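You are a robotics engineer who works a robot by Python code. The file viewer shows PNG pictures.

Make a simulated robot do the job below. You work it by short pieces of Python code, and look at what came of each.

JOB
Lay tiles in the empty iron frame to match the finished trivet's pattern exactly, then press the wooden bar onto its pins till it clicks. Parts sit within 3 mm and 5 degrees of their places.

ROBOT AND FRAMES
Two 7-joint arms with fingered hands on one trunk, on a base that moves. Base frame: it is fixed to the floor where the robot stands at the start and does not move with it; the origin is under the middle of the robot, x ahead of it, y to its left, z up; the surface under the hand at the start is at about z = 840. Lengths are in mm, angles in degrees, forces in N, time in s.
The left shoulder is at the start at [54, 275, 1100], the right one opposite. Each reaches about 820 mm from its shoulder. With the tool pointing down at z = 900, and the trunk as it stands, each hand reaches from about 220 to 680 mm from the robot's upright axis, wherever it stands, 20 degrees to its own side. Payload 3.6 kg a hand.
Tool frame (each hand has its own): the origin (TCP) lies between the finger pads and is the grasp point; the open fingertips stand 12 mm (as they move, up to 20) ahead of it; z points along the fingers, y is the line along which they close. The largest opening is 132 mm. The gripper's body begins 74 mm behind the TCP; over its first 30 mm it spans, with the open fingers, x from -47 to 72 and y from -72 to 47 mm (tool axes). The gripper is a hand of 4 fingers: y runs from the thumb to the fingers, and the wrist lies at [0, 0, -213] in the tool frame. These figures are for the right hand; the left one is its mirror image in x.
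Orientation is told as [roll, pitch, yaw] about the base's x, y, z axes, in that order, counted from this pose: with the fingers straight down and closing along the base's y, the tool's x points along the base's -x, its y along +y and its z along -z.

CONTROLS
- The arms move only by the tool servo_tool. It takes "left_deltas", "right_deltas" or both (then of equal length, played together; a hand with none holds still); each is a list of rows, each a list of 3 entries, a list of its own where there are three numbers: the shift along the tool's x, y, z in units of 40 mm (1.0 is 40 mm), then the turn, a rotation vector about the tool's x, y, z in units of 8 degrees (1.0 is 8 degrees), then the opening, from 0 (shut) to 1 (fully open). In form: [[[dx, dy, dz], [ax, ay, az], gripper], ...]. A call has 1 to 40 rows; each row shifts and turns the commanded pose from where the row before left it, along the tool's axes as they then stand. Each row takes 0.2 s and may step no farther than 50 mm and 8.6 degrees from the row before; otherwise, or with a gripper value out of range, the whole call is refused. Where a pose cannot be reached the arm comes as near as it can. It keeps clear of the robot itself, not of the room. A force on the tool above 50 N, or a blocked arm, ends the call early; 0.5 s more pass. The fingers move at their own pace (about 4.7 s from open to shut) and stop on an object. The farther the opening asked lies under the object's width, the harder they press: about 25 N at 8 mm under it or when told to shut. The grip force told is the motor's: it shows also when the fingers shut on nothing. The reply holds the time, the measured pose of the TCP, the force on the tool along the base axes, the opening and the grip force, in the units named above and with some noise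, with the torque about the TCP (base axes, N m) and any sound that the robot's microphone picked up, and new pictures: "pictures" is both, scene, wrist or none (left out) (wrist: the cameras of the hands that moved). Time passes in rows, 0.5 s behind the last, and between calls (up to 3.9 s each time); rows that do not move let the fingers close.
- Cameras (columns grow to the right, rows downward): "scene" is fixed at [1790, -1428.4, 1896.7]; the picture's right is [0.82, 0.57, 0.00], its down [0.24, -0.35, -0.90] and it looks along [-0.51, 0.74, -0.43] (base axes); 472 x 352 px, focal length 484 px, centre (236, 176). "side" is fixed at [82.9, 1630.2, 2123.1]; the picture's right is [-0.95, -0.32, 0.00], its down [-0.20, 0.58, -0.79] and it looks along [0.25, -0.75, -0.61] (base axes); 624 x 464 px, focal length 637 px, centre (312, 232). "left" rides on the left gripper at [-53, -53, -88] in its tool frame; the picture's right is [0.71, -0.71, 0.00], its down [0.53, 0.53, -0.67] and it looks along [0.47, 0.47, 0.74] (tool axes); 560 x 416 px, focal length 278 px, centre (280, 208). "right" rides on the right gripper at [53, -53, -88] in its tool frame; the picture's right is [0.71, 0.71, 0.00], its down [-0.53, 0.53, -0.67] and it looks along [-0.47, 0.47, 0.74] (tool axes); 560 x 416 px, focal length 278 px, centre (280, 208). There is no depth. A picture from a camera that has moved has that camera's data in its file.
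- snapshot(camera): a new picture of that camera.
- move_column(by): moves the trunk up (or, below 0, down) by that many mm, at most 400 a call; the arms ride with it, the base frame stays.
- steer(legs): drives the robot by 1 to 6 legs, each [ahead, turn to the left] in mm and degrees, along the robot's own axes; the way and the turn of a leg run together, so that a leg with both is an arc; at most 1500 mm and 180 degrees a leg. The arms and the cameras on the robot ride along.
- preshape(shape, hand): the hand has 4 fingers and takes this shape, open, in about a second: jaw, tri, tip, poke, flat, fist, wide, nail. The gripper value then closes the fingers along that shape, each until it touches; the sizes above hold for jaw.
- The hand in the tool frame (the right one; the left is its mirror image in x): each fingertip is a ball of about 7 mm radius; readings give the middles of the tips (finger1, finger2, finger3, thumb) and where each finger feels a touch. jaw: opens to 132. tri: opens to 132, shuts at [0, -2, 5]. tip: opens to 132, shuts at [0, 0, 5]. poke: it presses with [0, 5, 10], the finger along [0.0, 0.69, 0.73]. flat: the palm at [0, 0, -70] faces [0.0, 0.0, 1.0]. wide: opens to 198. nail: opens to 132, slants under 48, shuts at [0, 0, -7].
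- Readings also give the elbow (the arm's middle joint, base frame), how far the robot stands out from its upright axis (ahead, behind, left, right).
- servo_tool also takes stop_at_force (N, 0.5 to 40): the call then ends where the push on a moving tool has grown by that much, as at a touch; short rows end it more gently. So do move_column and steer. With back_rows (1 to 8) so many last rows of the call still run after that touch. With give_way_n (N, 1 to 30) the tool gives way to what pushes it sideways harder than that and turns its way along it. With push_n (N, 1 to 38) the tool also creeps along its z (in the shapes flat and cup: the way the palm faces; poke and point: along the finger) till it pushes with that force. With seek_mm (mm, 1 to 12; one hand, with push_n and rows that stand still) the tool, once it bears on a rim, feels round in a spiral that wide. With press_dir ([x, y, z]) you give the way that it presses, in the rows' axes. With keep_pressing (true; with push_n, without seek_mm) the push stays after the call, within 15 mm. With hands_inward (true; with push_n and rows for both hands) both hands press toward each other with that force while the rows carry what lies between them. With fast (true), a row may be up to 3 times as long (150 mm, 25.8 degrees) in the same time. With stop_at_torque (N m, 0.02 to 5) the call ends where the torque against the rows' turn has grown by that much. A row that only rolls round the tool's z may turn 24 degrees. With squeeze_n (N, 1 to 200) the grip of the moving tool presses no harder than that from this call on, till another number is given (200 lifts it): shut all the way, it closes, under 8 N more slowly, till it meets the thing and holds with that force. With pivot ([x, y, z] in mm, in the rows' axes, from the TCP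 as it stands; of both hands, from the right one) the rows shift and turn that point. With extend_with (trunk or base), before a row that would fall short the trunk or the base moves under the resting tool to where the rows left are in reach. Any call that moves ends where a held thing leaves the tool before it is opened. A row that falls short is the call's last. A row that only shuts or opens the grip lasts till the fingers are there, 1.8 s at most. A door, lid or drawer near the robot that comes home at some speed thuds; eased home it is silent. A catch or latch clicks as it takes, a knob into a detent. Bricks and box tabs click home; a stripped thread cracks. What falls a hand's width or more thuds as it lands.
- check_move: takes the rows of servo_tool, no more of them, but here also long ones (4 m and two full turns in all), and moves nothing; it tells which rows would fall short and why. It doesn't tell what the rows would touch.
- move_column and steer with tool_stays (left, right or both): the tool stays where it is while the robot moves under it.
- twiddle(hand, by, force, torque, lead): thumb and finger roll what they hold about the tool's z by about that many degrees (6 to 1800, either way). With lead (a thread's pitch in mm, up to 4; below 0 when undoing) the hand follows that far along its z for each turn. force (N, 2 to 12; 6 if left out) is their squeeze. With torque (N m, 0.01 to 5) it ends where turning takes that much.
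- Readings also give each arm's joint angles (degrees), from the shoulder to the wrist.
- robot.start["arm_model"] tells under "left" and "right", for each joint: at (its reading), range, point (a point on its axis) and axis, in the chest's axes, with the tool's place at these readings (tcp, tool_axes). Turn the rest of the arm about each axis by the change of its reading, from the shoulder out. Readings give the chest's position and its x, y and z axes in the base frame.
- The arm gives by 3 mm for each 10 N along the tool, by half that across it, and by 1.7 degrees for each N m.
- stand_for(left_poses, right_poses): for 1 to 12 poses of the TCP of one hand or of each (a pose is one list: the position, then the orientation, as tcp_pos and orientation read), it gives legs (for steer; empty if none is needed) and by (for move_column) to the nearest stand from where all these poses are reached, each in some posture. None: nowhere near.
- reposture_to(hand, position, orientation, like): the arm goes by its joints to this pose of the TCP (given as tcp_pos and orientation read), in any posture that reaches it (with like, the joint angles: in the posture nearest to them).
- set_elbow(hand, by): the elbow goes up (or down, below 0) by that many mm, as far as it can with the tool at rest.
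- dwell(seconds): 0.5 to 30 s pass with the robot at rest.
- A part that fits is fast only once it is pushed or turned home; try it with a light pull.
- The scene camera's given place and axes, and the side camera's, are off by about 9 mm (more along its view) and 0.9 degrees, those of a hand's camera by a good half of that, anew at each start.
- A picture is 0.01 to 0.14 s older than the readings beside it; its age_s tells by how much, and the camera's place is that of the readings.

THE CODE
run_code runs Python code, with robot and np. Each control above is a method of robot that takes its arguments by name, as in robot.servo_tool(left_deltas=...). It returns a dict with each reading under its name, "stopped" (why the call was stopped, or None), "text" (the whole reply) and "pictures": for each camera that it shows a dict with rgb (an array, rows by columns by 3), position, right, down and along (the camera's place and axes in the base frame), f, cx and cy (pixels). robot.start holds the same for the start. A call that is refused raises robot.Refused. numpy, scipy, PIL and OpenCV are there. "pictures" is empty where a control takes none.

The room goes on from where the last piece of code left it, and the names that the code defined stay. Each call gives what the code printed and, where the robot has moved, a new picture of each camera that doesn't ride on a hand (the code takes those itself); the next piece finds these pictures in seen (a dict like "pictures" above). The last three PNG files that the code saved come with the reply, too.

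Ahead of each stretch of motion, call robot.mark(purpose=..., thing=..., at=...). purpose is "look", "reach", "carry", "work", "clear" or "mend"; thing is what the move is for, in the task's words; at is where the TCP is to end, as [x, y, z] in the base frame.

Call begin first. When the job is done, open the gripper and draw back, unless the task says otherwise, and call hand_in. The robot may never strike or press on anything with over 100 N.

Request:
begin()

```text
The code runs in /workdir/runs/start0.
t: 0.0
left_tcp_pos: [340.5, 244.3, 1145.8]
left_orientation: [0.0, 0.2, 0.0]
left_contact_force: [-0.1, -0.4, -0.2]
left_wrist_torque: [-0.01, 0.03, 0.02]
left_finger_gap: 131.9
left_grasp_force: 0.0
left_shape: jaw
left_fingertips: [[-72.9, 0.8, 5.8], [0.0, 73.0, 5.7], [72.9, 0.2, 5.2], [0.0, -72.0, 5.6]]
left_joint angles: [103.7, 70.8, -49.1, 111.1, -54.5, 115.2, -14.4]
left_elbow: [251.9, 483.6, 1220.6]
right_tcp_pos: [444.6, -39.3, 1176.1]
right_orientation: [0.0, 0.1, 0.0]
right_contact_force: [0.7, -0.1, 0.6]
right_wrist_torque: [0.0, 0.03, 0.02]
right_finger_gap: 131.8
right_grasp_force: 0.1
right_shape: jaw
right_fingertips: [[71.5, 0.7, 5.3], [0.4, 72.0, 4.8], [-72.1, 0.3, 5.5], [-0.2, -73.0, 5.4]]
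right_joint angles: [119.3, 29.8, -60.8, 64.4, 110.4, -115.2, -21.4]
right_elbow: [326.5, -265.9, 1258.0]
trunk travel left (down, up): [-354.0, 322.0]
robot x, y, heading: [-3.3, 3.4, 0.1]
stands out: [525.0, 250.0, 553.0, 348.0]
chest position: [12.8, 0.1, 1076.6]
chest axes: [[0.9981, -0.0001, -0.0611], [0.0, 1.0, 0.0], [0.0611, 0.0, 0.9981]]
at 0 s; pictures: scene, side
```

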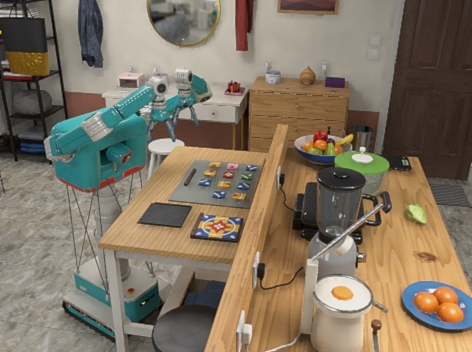

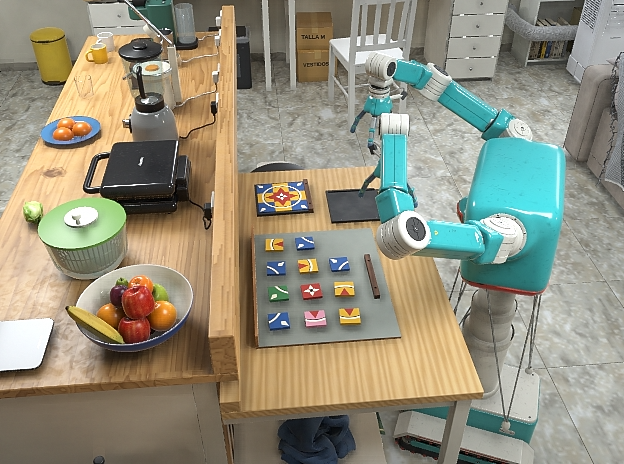

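```python
from PIL import Image
import cv2, os
print(robot.start.keys())
P={}
for c in ['scene','side','left','right']:
    r=robot.snapshot(camera=c)
    p=r['pictures'][c]; P[c]=p
    print(c,{k:v for k,v in p.items() if k!='rgb'})
def save(p,name,s=2,box=None):
    im=Image.fromarray(np.asarray(p['rgb'] if isinstance(p,dict) else p).astype(np.uint8))
    if box: im=im.crop(box)
    im=im.resize((int(im.width*s),int(im.height*s)),Image.LANCZOS); im.save(name)
save(P['left'],'l.png');save(P['right'],'r.png');save(P['side'],'s.png',5,(230,160,430,360))
print(robot.start['arm_model'])
```

```text
dict_keys(['stopped', 'text', 't', 'left_tcp_pos', 'left_orientation', 'left_contact_force', 'left_wrist_torque', 'left_finger_gap', 'left_grasp_force', 'left_shape', 'left_fingertips', 'left_joint angles', 'left_elbow', 'right_tcp_pos', 'right_orientation', 'right_contact_force', 'right_wrist_torque', 'right_finger_gap', 'right_grasp_force', 'right_shape', 'right_fingertips', 'right_joint angles', 'right_elbow', 'trunk travel left (down, up)', 'robot x, y, heading', 'stands out', 'chest position', 'chest axes', 'pictures', 'arm_model'])
scene {'position': array([ 1790. , -1428.4,  1896.7]), 'right': array([0.8235, 0.5673, 0.    ]), 'down': array([ 0.2422, -0.3516, -0.9043]), 'along': array([-0.513 ,  0.7447, -0.427 ]), 'f': 483.6, 'cx': 236.0, 'cy': 176.0, 'age_s': 0.044}
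side {'position': array([  82.9, 1630.2, 2123.1]), 'right': array([-0.9473, -0.3203,  0.    ]), 'down': array([-0.195 ,  0.5767, -0.7933]), 'along': array([ 0.2541, -0.7515, -0.6088]), 'f': 637.4, 'cx': 312.0, 'cy': 232.0, 'age_s': 0.035}
left {'position': array([ 394.4,  191.8, 1232.9]), 'right': array([-7.078e-01, -7.064e-01,  5.000e-04]), 'down': array([-0.5262,  0.5277,  0.6669]), 'along': array([-0.4713,  0.4718, -0.7452]), 'f': 278.1, 'cx': 280.0, 'cy': 208.0, 'age_s': 0.037}
right {'position': array([ 390.3,  -92.1, 1263.2]), 'right': array([-7.077e-01,  7.066e-01,  6.000e-04]), 'down': array([0.5266, 0.527 , 0.6671]), 'along': array([ 0.471 ,  0.4723, -0.745 ]), 'f': 278.1, 'cx': 280.0, 'cy': 208.0, 'age_s': 0.034}
{'left': {'at': [103.75, 70.85, -49.05, 111.12, -54.45, 115.22, -14.37], 'range': [[-66.0, 170.0], [-23.0, 147.0], [-147.0, 147.0], [2.0, 144.0], [-164.0, 164.0], [-115.0, 115.0], [-172.0, 172.0]], 'point': [[18.9, 214.5, 1.5], [38.4, 275.2, 25.3], [92.3, 343.3, 60.2], [230.6, 483.1, 159.6], [269.1, 415.2, 216.6], [307.9, 243.6, 302.5], [311.2, 243.6, 247.6]], 'axis': [[0.0003, -0.9553, -0.2956], [-0.2385, -0.2871, 0.9277], [-0.5753, -0.7279, -0.3731], [0.6929, -0.1913, -0.6952], [-0.1982, 0.8765, -0.4387], [0.9669, 0.2482, 0.0592], [-0.061, -0.0003, 0.9981]], 'slides': [False, False, False, False, False, False, False], 'tcp': [320.9, 243.6, 90.0], 'tool_axes': [[-0.9981, 0.0, -0.061], [0.0, 1.0, 0.0003], [0.061, 0.0003, -0.9981]]}, 'right': {'at': [119.33, 29.83, -60.83, 64.36, 110.44, -115.22, -21.38], 'range': [[-66.0, 170.0], [-23.0, 147.0], [-147.0, 147.0], [2.0, 144.0], [-164.0, 164.0], [-115.0, 115.0], [-172.0, 172.0]], 'point': [[18.9, -214.6, 1.4], [36.4, -273.8, 30.1], [116.0, -280.1, 78.9], [299.6, -266.7, 200.1], [350.7, -203.1, 251.8], [410.0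, -38.1, 339.0], [413.3, -38.0, 284.1]], 'axis': [[-0.0003, -0.9554, 0.2955], [0.4907, -0.2576, -0.8324], [0.8502, -0.0678, 0.5221], [-0.5215, -0.2448, 0.8174], [0.3026, 0.8426, 0.4454], [0.9297, -0.3639, 0.0569], [0.0611, 0.0001, -0.9981]], 'slides': [False, False, False, False, False, False, False], 'tcp': [423.0, -38.0, 126.5], 'tool_axes': [[-0.9981, -0.0007, -0.0611], [-0.0007, 1.0, 0.0], [0.0611, 0.0001, -0.9981]]}}
at 0 s; pictures: l.png, r.png, s.png
```

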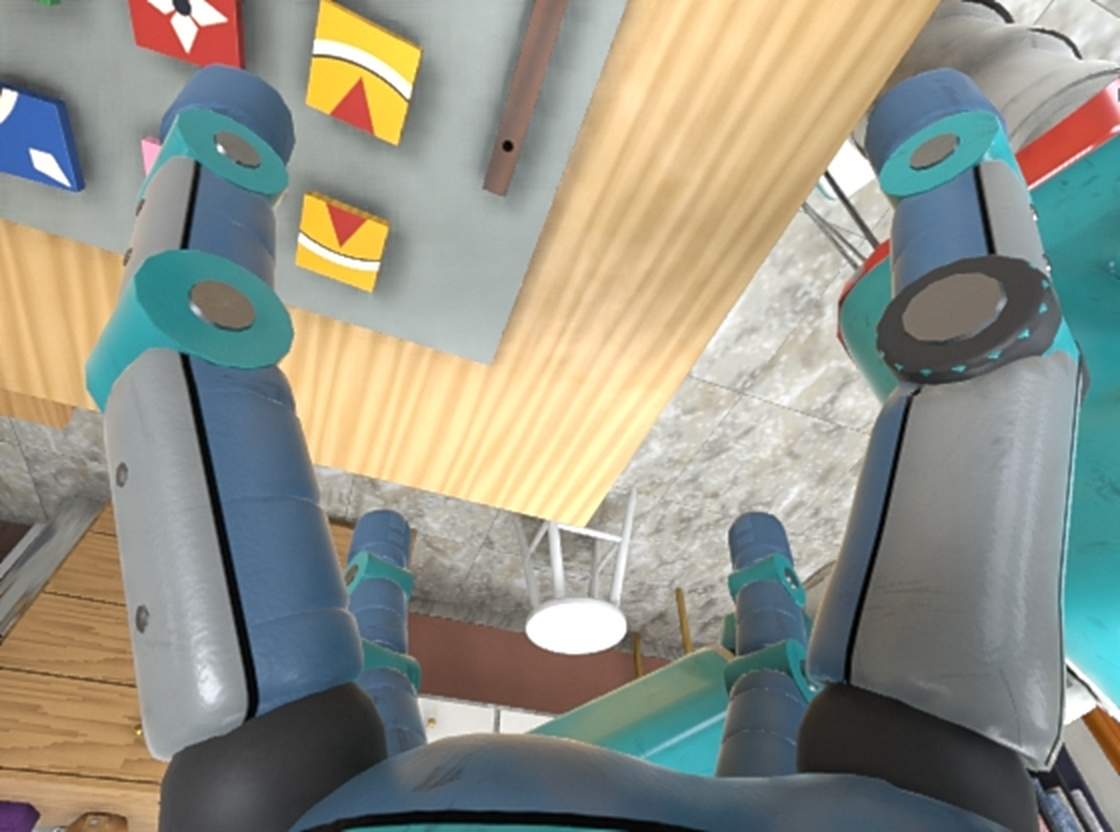

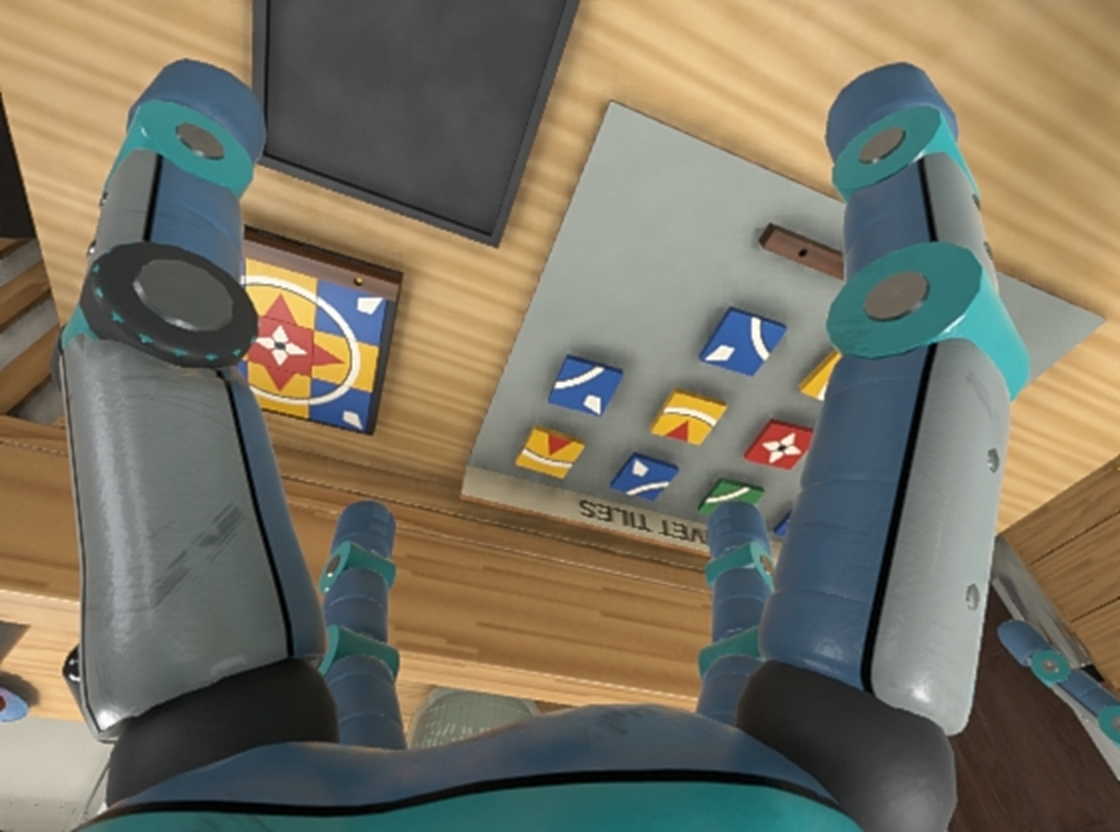

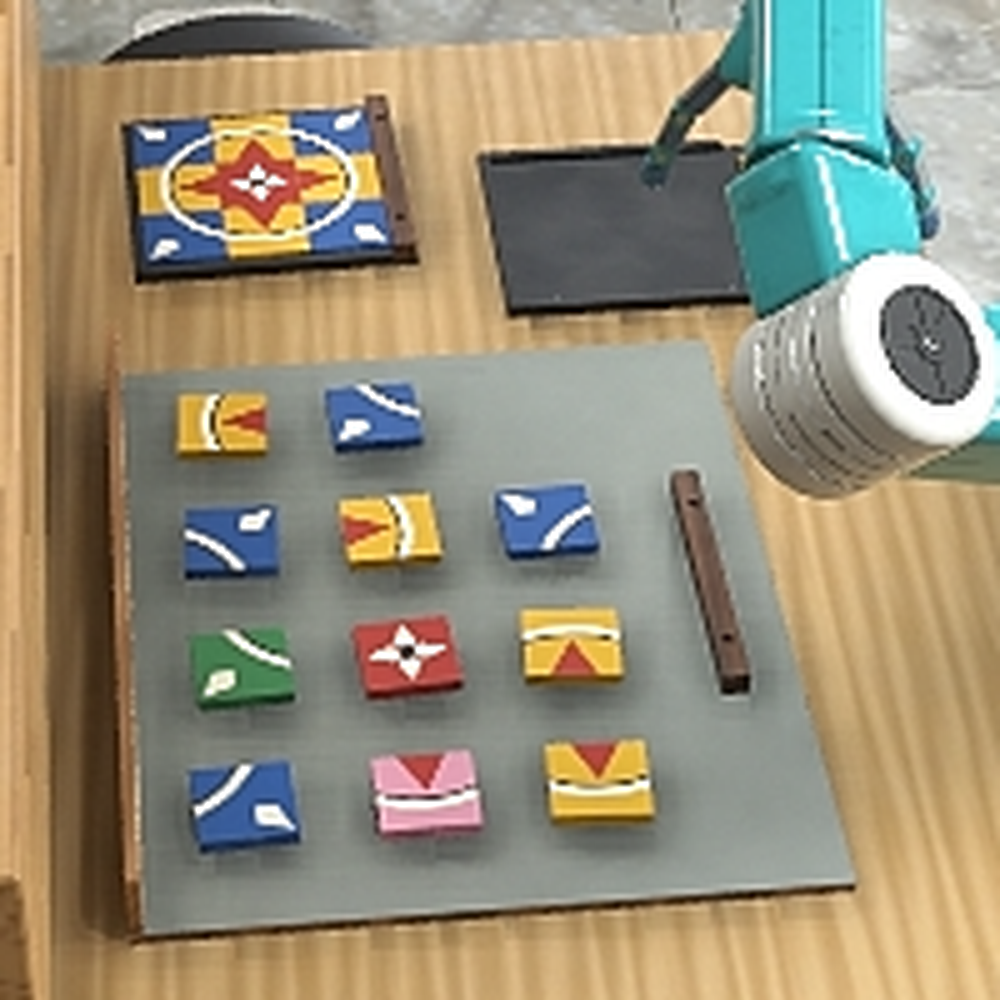

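```python
def proj(p,X):
    X=np.asarray(X,float); d=X-p['position']
    z=d@p['along']
    return np.stack([p['cx']+p['f']*(d@p['right'])/z, p['cy']+p['f']*(d@p['down'])/z],-1)
def ray(p,u,v):
    d=p['along']+p['right']*(u-p['cx'])/p['f']+p['down']*(v-p['cy'])/p['f']; return d/np.linalg.norm(d)
def hit(p,u,v,z):
    d=ray(p,u,v); return p['position']+d*(z-p['position'][2])/d[2]
def ortho(p,z,x0,x1,y0,y1,s=2,grid=50,name=None,off=0.5):
    # image: up = +x, right = -y
    xs=x1-(np.arange(int((x1-x0)*s))+.5)/s; ys=y1-(np.arange(int((y1-y0)*s))+.5)/s
    X,Y=np.meshgrid(xs,ys,indexing='ij')
    W=np.stack([X,Y,np.full_like(X,z)],-1)
    uv=(proj(p,W)-off).astype(np.float32)
    uv[(W-p['position'])@p['along']<=0]=-10
    im=cv2.remap(np.asarray(p['rgb']).astype(np.uint8),uv[...,0],uv[...,1],cv2.INTER_CUBIC)
    if grid:
        im=im.copy()
        for x in np.arange(np.ceil(x0/grid)*grid,x1,grid):
            r=int((x1-x)*s); 
            if r<im.shape[0]: im[r,::3]=(0,255,255)
            cv2.putText(im,str(int(x)),(2,r-2),0,0.4,(255,0,255),1)
        for y in np.arange(np.ceil(y0/grid)*grid,y1,grid):
            c=int((y1-y)*s)
            if c<im.shape[1]: im[::3,c]=(0,255,255)
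            cv2.putText(im,str(int(y)),(c+2,12),0,0.4,(255,0,255),1)
    if name: Image.fromarray(im).save(name)
    return im
def avg(cam,n=8):
    ps=[robot.snapshot(camera=cam)['pictures'][cam] for i in range(n)]
    p=dict(ps[0]); p['rgb']=np.mean([q['rgb'] for q in ps],0)
    for k in ['position','right','down','along']: p[k]=np.mean([q[k] for q in ps],0)
    return p
for c in P: P[c]=avg(c,6)
ortho(P['side'],850,200,750,-350,450,1.5,name='a.png');ortho(P['right'],850,200,750,-350,450,1.5,name='b.png');ortho(P['scene'],850,200,750,-350,450,1.5,name='c.png');
```

```text
at 0 s; pictures: a.png, b.png, c.png
```

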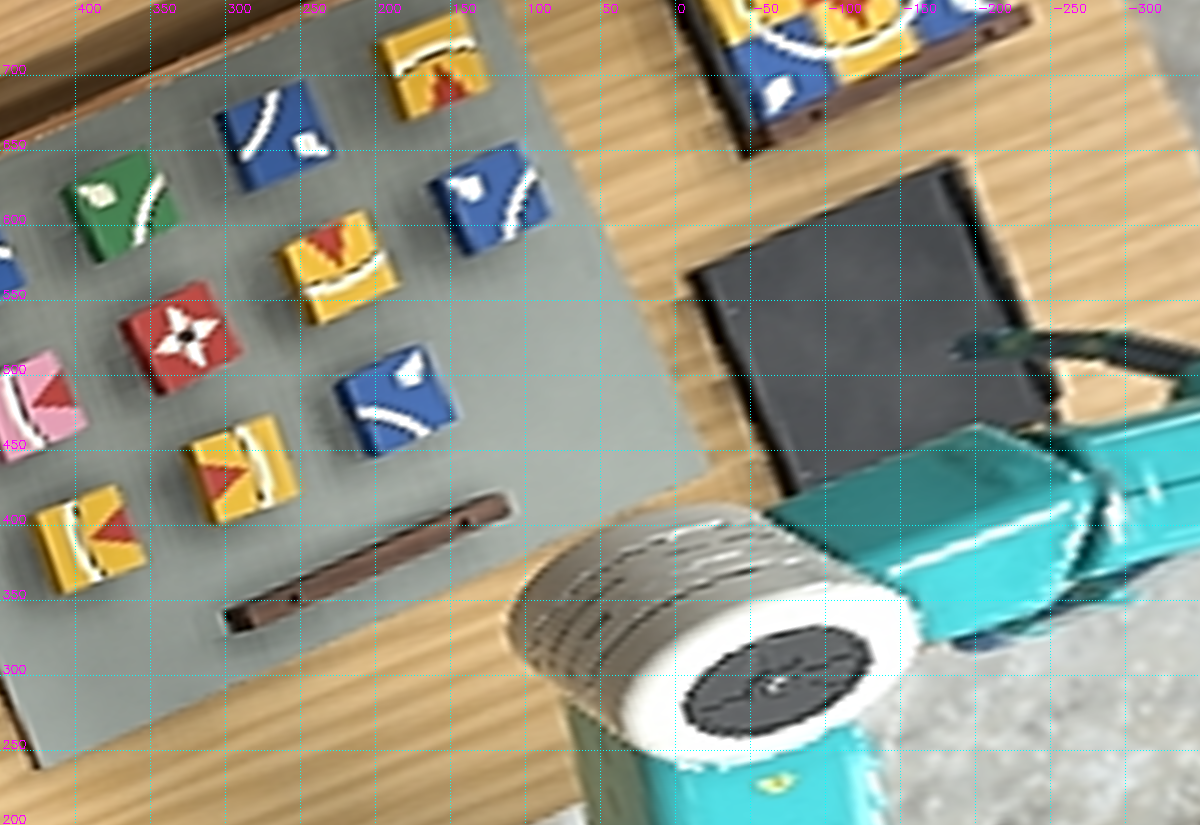

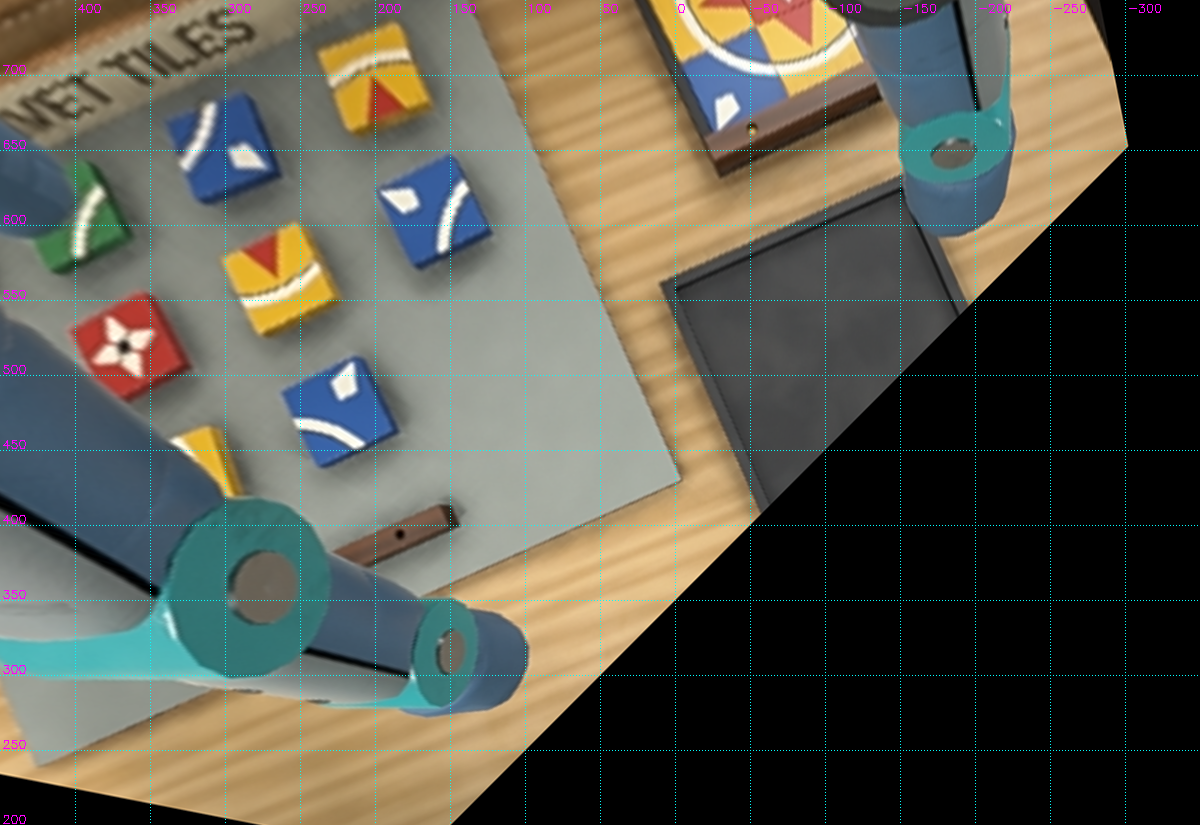

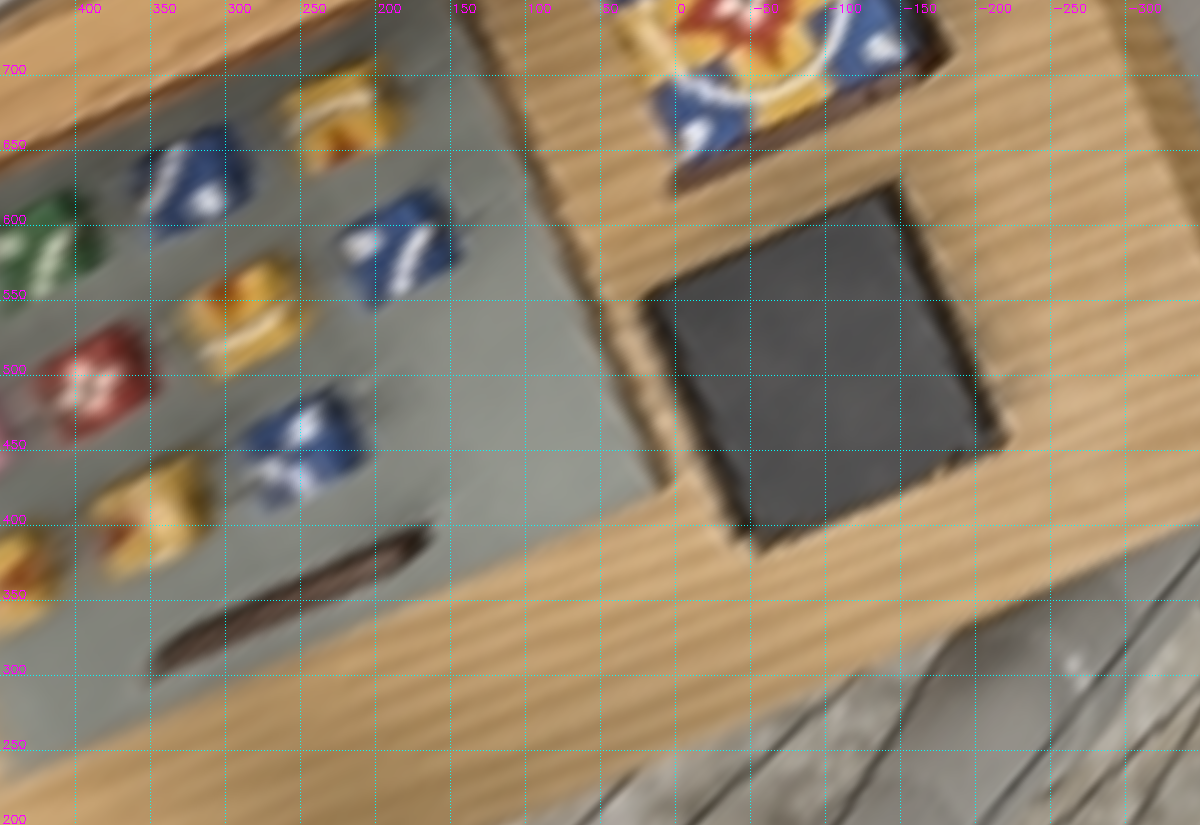

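```python
def crop(p,box,s,name,tick=10):
    im=Image.fromarray(np.clip(np.asarray(p['rgb']),0,255).astype(np.uint8)).crop(box)
    im=np.array(im.resize((int(im.width*s),int(im.height*s)),Image.BICUBIC))
    if tick:
        for u in range((box[0]//tick+1)*tick,box[2],tick):
            c=int((u-box[0])*s); im[:6,c]=(255,0,255)
            if u%(2*tick)==0: cv2.putText(im,str(u),(c-10,18),0,0.35,(255,0,255),1)
        for v in range((box[1]//tick+1)*tick,box[3],tick):
            r=int((v-box[1])*s); im[r,:6]=(255,0,255)
            if v%(2*tick)==0: cv2.putText(im,str(v),(8,r+4),0,0.35,(255,0,255),1)
    if name: Image.fromarray(im).save(name)
    return im
crop(P['scene'],(130,140,280,250),8,'a.png'); crop(P['right'],(230,90,430,280),6,'b.png'); crop(P['left'],(0,0,320,200),4,'c.png');
```

```text
at 0 s; pictures: a.png, b.png, c.png
```

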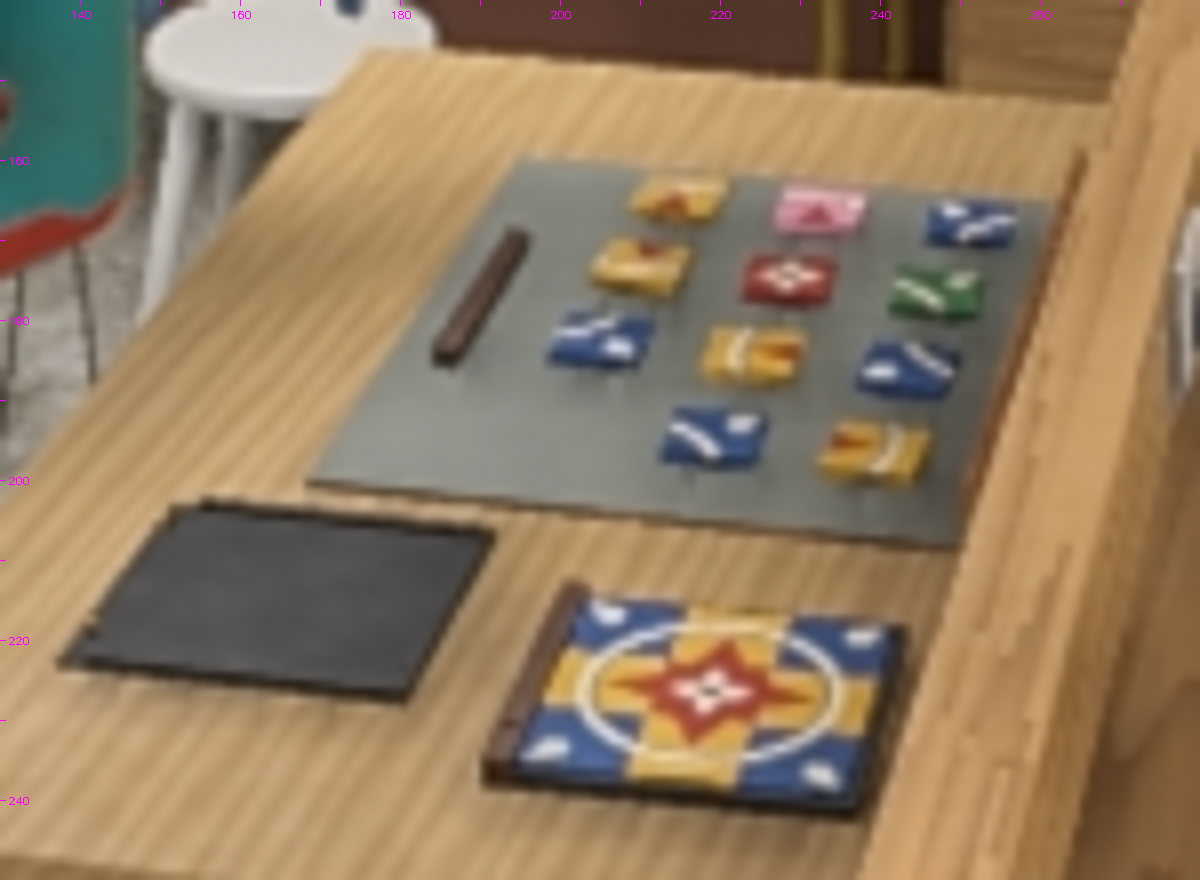

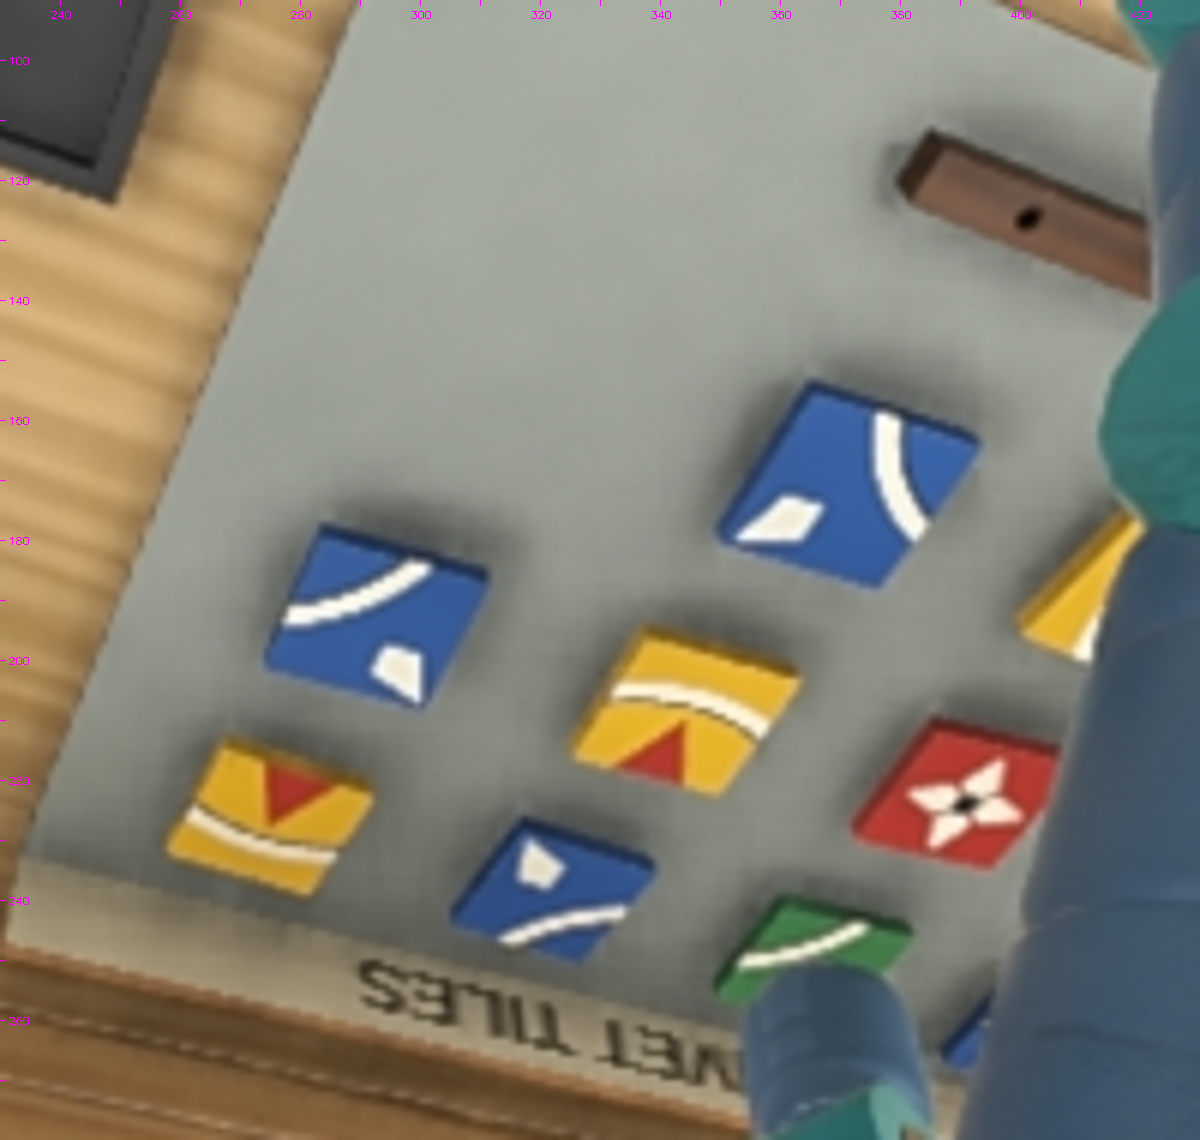

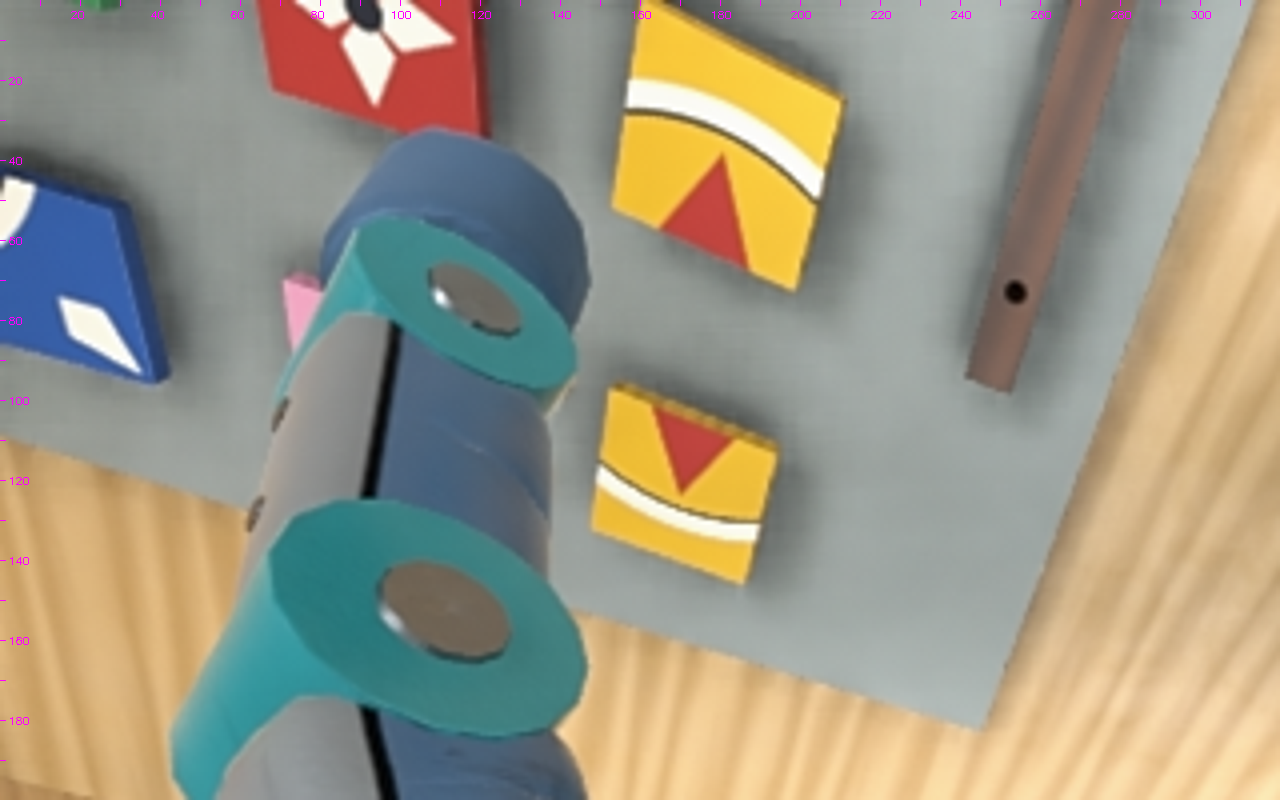

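```python
crop(P['side'],(245,170,395,240),8,'a.png'); crop(P['side'],(245,225,410,355),8,'b.png'); crop(P['right'],(110,0,320,230),5,'c.png');
```

```text
at 0 s; pictures: a.png, b.png, c.png
```

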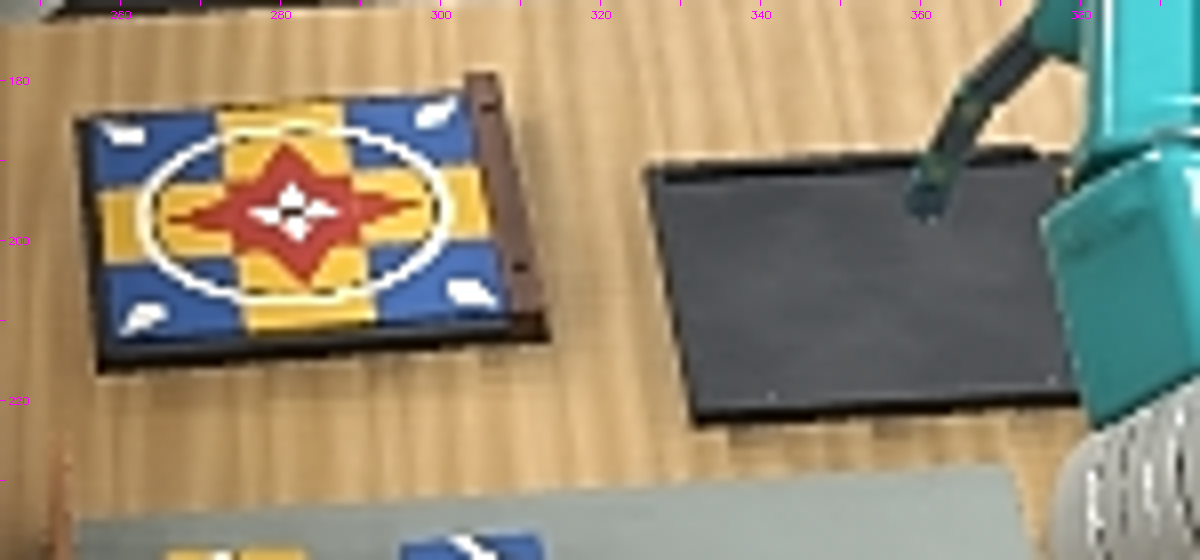

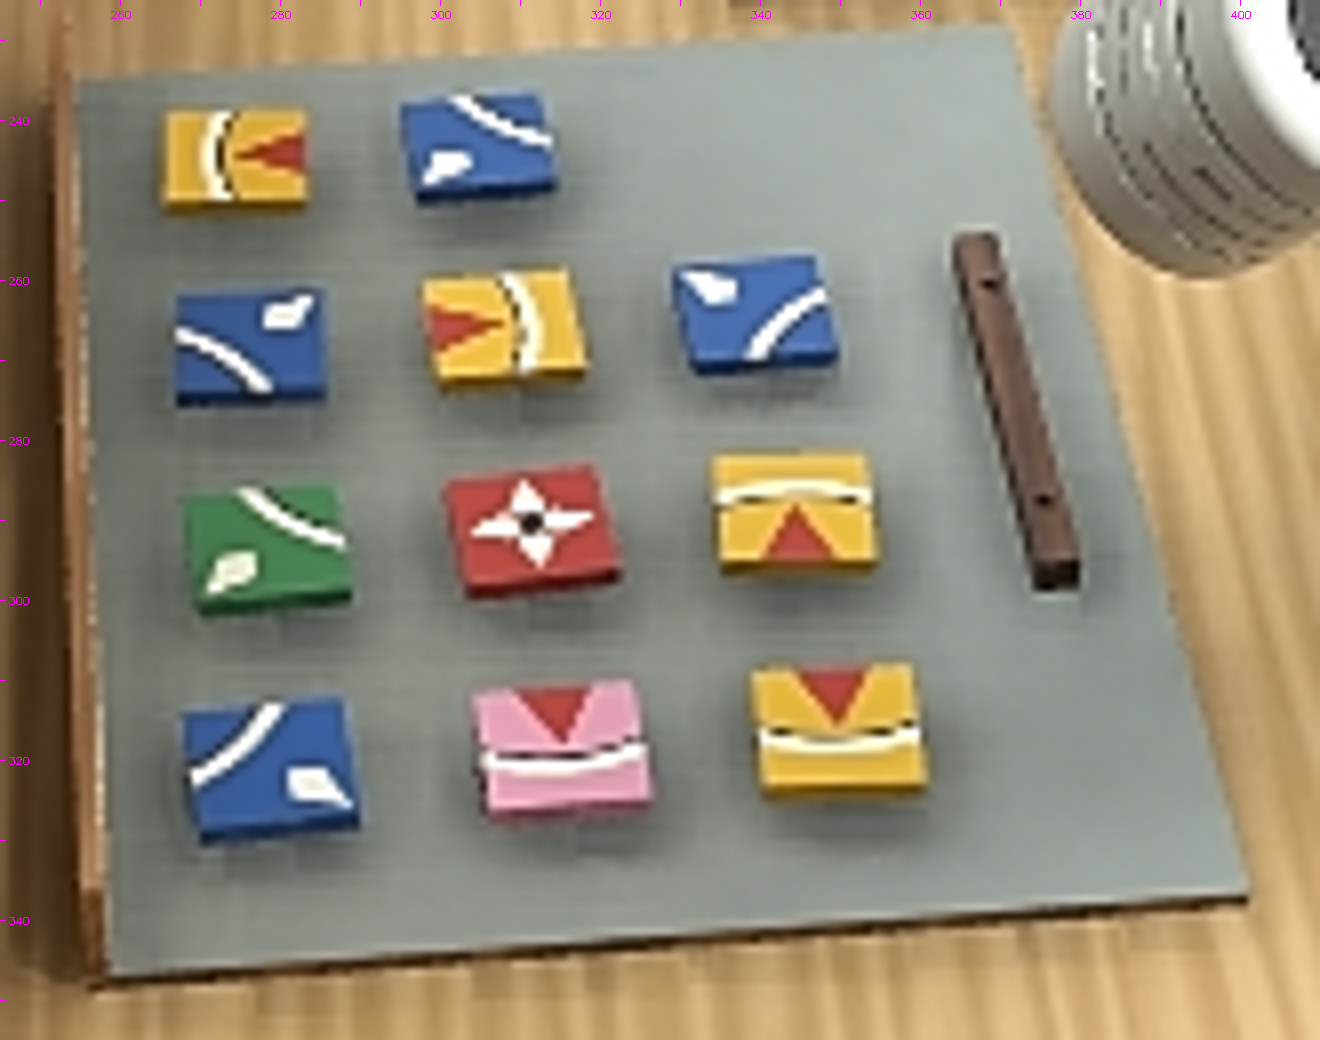

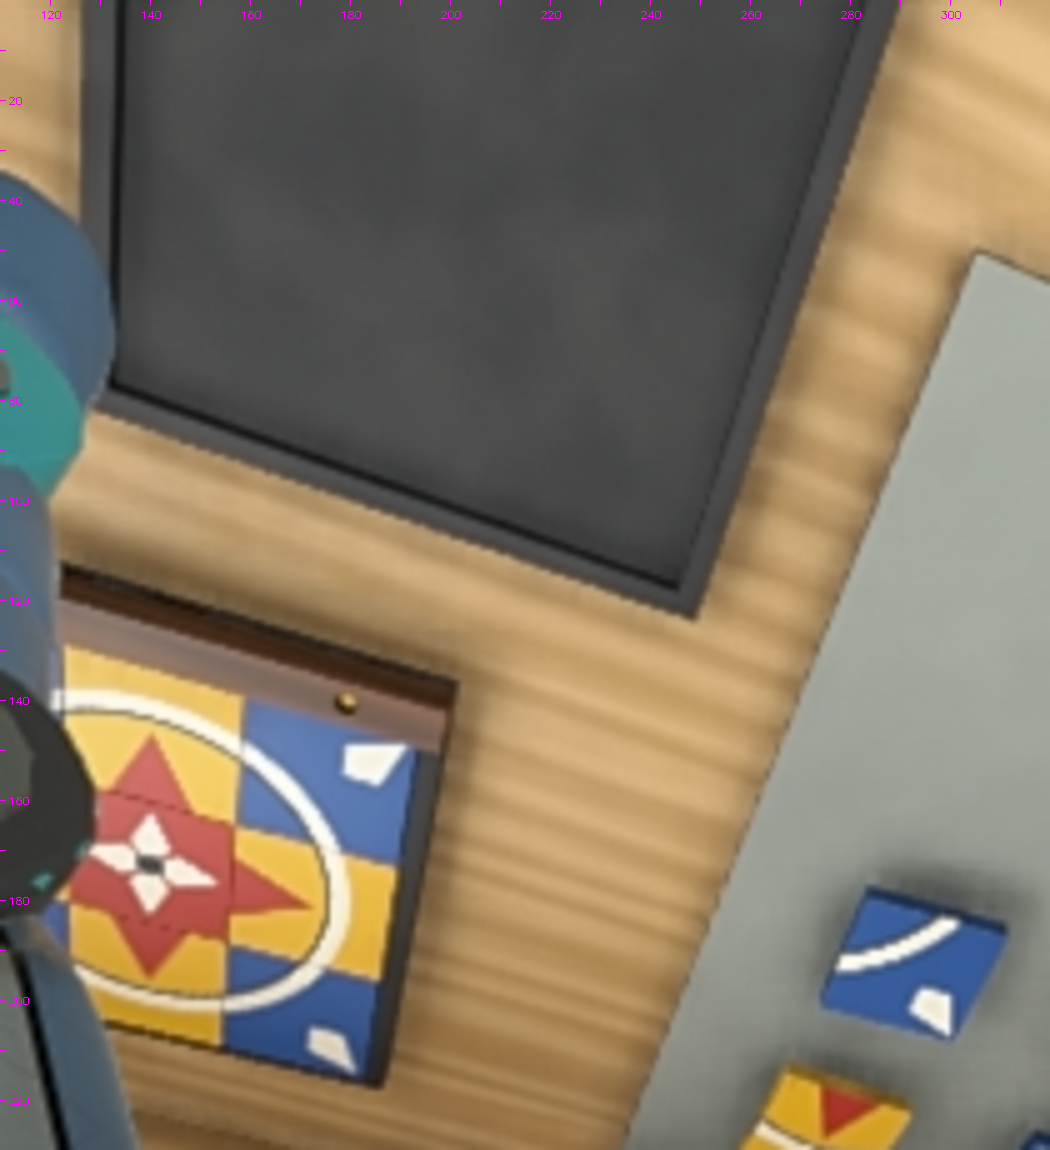

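```python
from scipy.optimize import least_squares
from scipy.spatial.transform import Rotation as Rot
obs=[]
def add(cam,o,s,**k):
    for n,(u,v) in k.items(): obs.append((cam,n,o[0]+u/s,o[1]+v/s))
add('side',(245,225),8,red=(532,522),hR=(989,283),hL=(1045,499),mNR=(1010,25),mNL=(1249,894),Y1=(232,156),Y2=(505,324),Y3=(796,503),Y4=(838,726),B1=(447,167),B2=(289,312),B3=(711,287),B4=(318,788))
add('side',(245,170),8,sc=(292,211),spL=(521,267),fFL=(693,414),fFR=(645,166))
add('right',(230,90),6,red=(965,804),hR=(1028,218),Y1=(273,828),Y2=(684,720),B1=(400,672),B2=(539,866),B3=(783,521))
add('right',(110,0),5,sc=(151,864),spL=(346,703),fFL=(695,619),mNR=(977,251))
add('right',(0,0),2,mNL=(1104,319))
add('left',(0,0),4,red=(365,12),Y3=(722,153),Y4=(682,495),hL=(1015,292),mNL=(985,729),B4=(97,331))
add('scene',(130,140),8,red=(789,273),sc=(709,691),mNR=(305,480),mNL=(520,157),fFL=(497,532),fFR=(410,692),B1=(742,423),B2=(878,372),B3=(620,347),B4=(954,209))
names=sorted(set(o[1] for o in obs)); cams=['scene','side','left','right']
def corr(p,c):
    # correction in the camera's own axes
    R=np.stack([p['right'],p['down'],p['along']],1); q=dict(p)
    q['position']=p['position']+R@c[:3]; R2=R@Rot.from_rotvec(np.radians(c[3:6])).as_matrix()
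    q['right'],q['down'],q['along']=R2.T; return q
def tri(L):
    A=np.zeros((3,3));b=np.zeros(3)
    for p,u,v in L:
        d=ray(p,u,v);M=np.eye(3)-np.outer(d,d);A+=M;b+=M@p['position']
    return np.linalg.solve(A,b)
X0=np.array([tri([(P[c],u,v) for c,n,u,v in obs if n==m]) for m in names])
tl=['red','Y1','Y2','Y3','Y4','B1','B2','B3','B4']
def res(x):
    C=x[:24].reshape(4,6);X=dict(zip(names,x[24:].reshape(-1,3)));r=[]
    Q={c:corr(P[c],C[i]) for i,c in enumerate(cams)}
    for c,n,u,v in obs: r+=list((proj(Q[c],X[n])-[u,v])/0.4)
    for i in range(4): r+=list(C[i]/(np.array([6,6,10,.6,.6,.6])*(1 if i<2 else .55)))
    zs=np.array([X[t][2] for t in tl]); r+=list((zs-zs.mean())/.2)
    r+=[(X['hR'][2]-X['hL'][2])/.2,(X['mNR'][2]-X['mNL'][2])/.2,(X['fFL'][2]-X['fFR'][2])/.2]
    return np.array(r)
s=least_squares(res,np.r_[np.zeros(24),X0.ravel()])
np.set_printoptions(precision=2,suppress=True,linewidth=150)
print(s.cost); C0=s.x[:24].reshape(4,6);print(C0)
sd=np.sqrt(np.diag(np.linalg.inv(s.jac.T@s.jac)))
X=dict(zip(names,s.x[24:].reshape(-1,3)))
for i,n in enumerate(names): print(n,X[n],sd[24+3*i:27+3*i])
print(sd[:24].reshape(4,6))
Q={c:corr(P[c],C0[i]) for i,c in enumerate(cams)}
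zt=X['red'][2]
ortho(Q['side'],zt,250,850,-250,550,1.5,name='a.png');ortho(Q['right'],zt,250,850,-250,550,1.5,name='b.png');ortho(Q['left'],zt,250,850,-250,550,1.5,name='c.png');
```

```text
7.987954388531038
[[-0.64  1.77 -7.75 -0.11  0.03 -0.44]
 [-0.02 -1.57  7.55 -0.59  0.01  0.07]
 [ 0.17 -0.73  2.03  0.06 -0.09 -0.04]
 [ 1.84  1.56 -0.88 -0.08  0.24 -0.02]]
B1 [609.86 179.26 861.5 ] [2.96 2.92 3.6 ]
B2 [636.52 280.82 861.53] [3.03 3.09 3.6 ]
B3 [490.4  215.94 861.51] [2.84 2.87 3.6 ]
B4 [541.83 505.03 861.47] [3.08 3.41 3.6 ]
Y1 [690.15 201.   861.51] [3.16 3.05 3.6 ]
Y2 [558.21 260.35 861.51] [2.92 2.99 3.6 ]
Y3 [427.42 321.29 861.54] [2.8  2.89 3.6 ]
Y4 [381.63 422.53 861.52] [2.9  3.13 3.6 ]
fFL [560.21  14.23 849.05] [2.93 2.88 3.73]
fFR [ 633.81 -148.47  849.08] [3.36 3.47 3.73]
hL [342.86 289.93 861.54] [2.83 2.9  3.7 ]
hR [391.51 179.85 861.53] [2.82 2.88 3.7 ]
mNL [233.58 436.41 844.02] [3.11 3.32 3.76]
mNR [428.98   0.26 844.03] [2.84 2.8  3.76]
red [513.15 360.36 861.53] [2.88 2.98 3.6 ]
sc [765.35 -62.89 853.86] [3.34 3.17 3.68]
spL [657.17 -48.66 858.83] [3.25 3.03 3.98]
[[5.4  5.28 8.65 0.14 0.14 0.29]
 [5.27 4.97 8.03 0.15 0.16 0.24]
 [2.69 2.68 3.17 0.28 0.25 0.25]
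 [2.71 2.73 3.31 0.25 0.2  0.15]]
at 0 s; pictures: a.png, b.png, c.png
```

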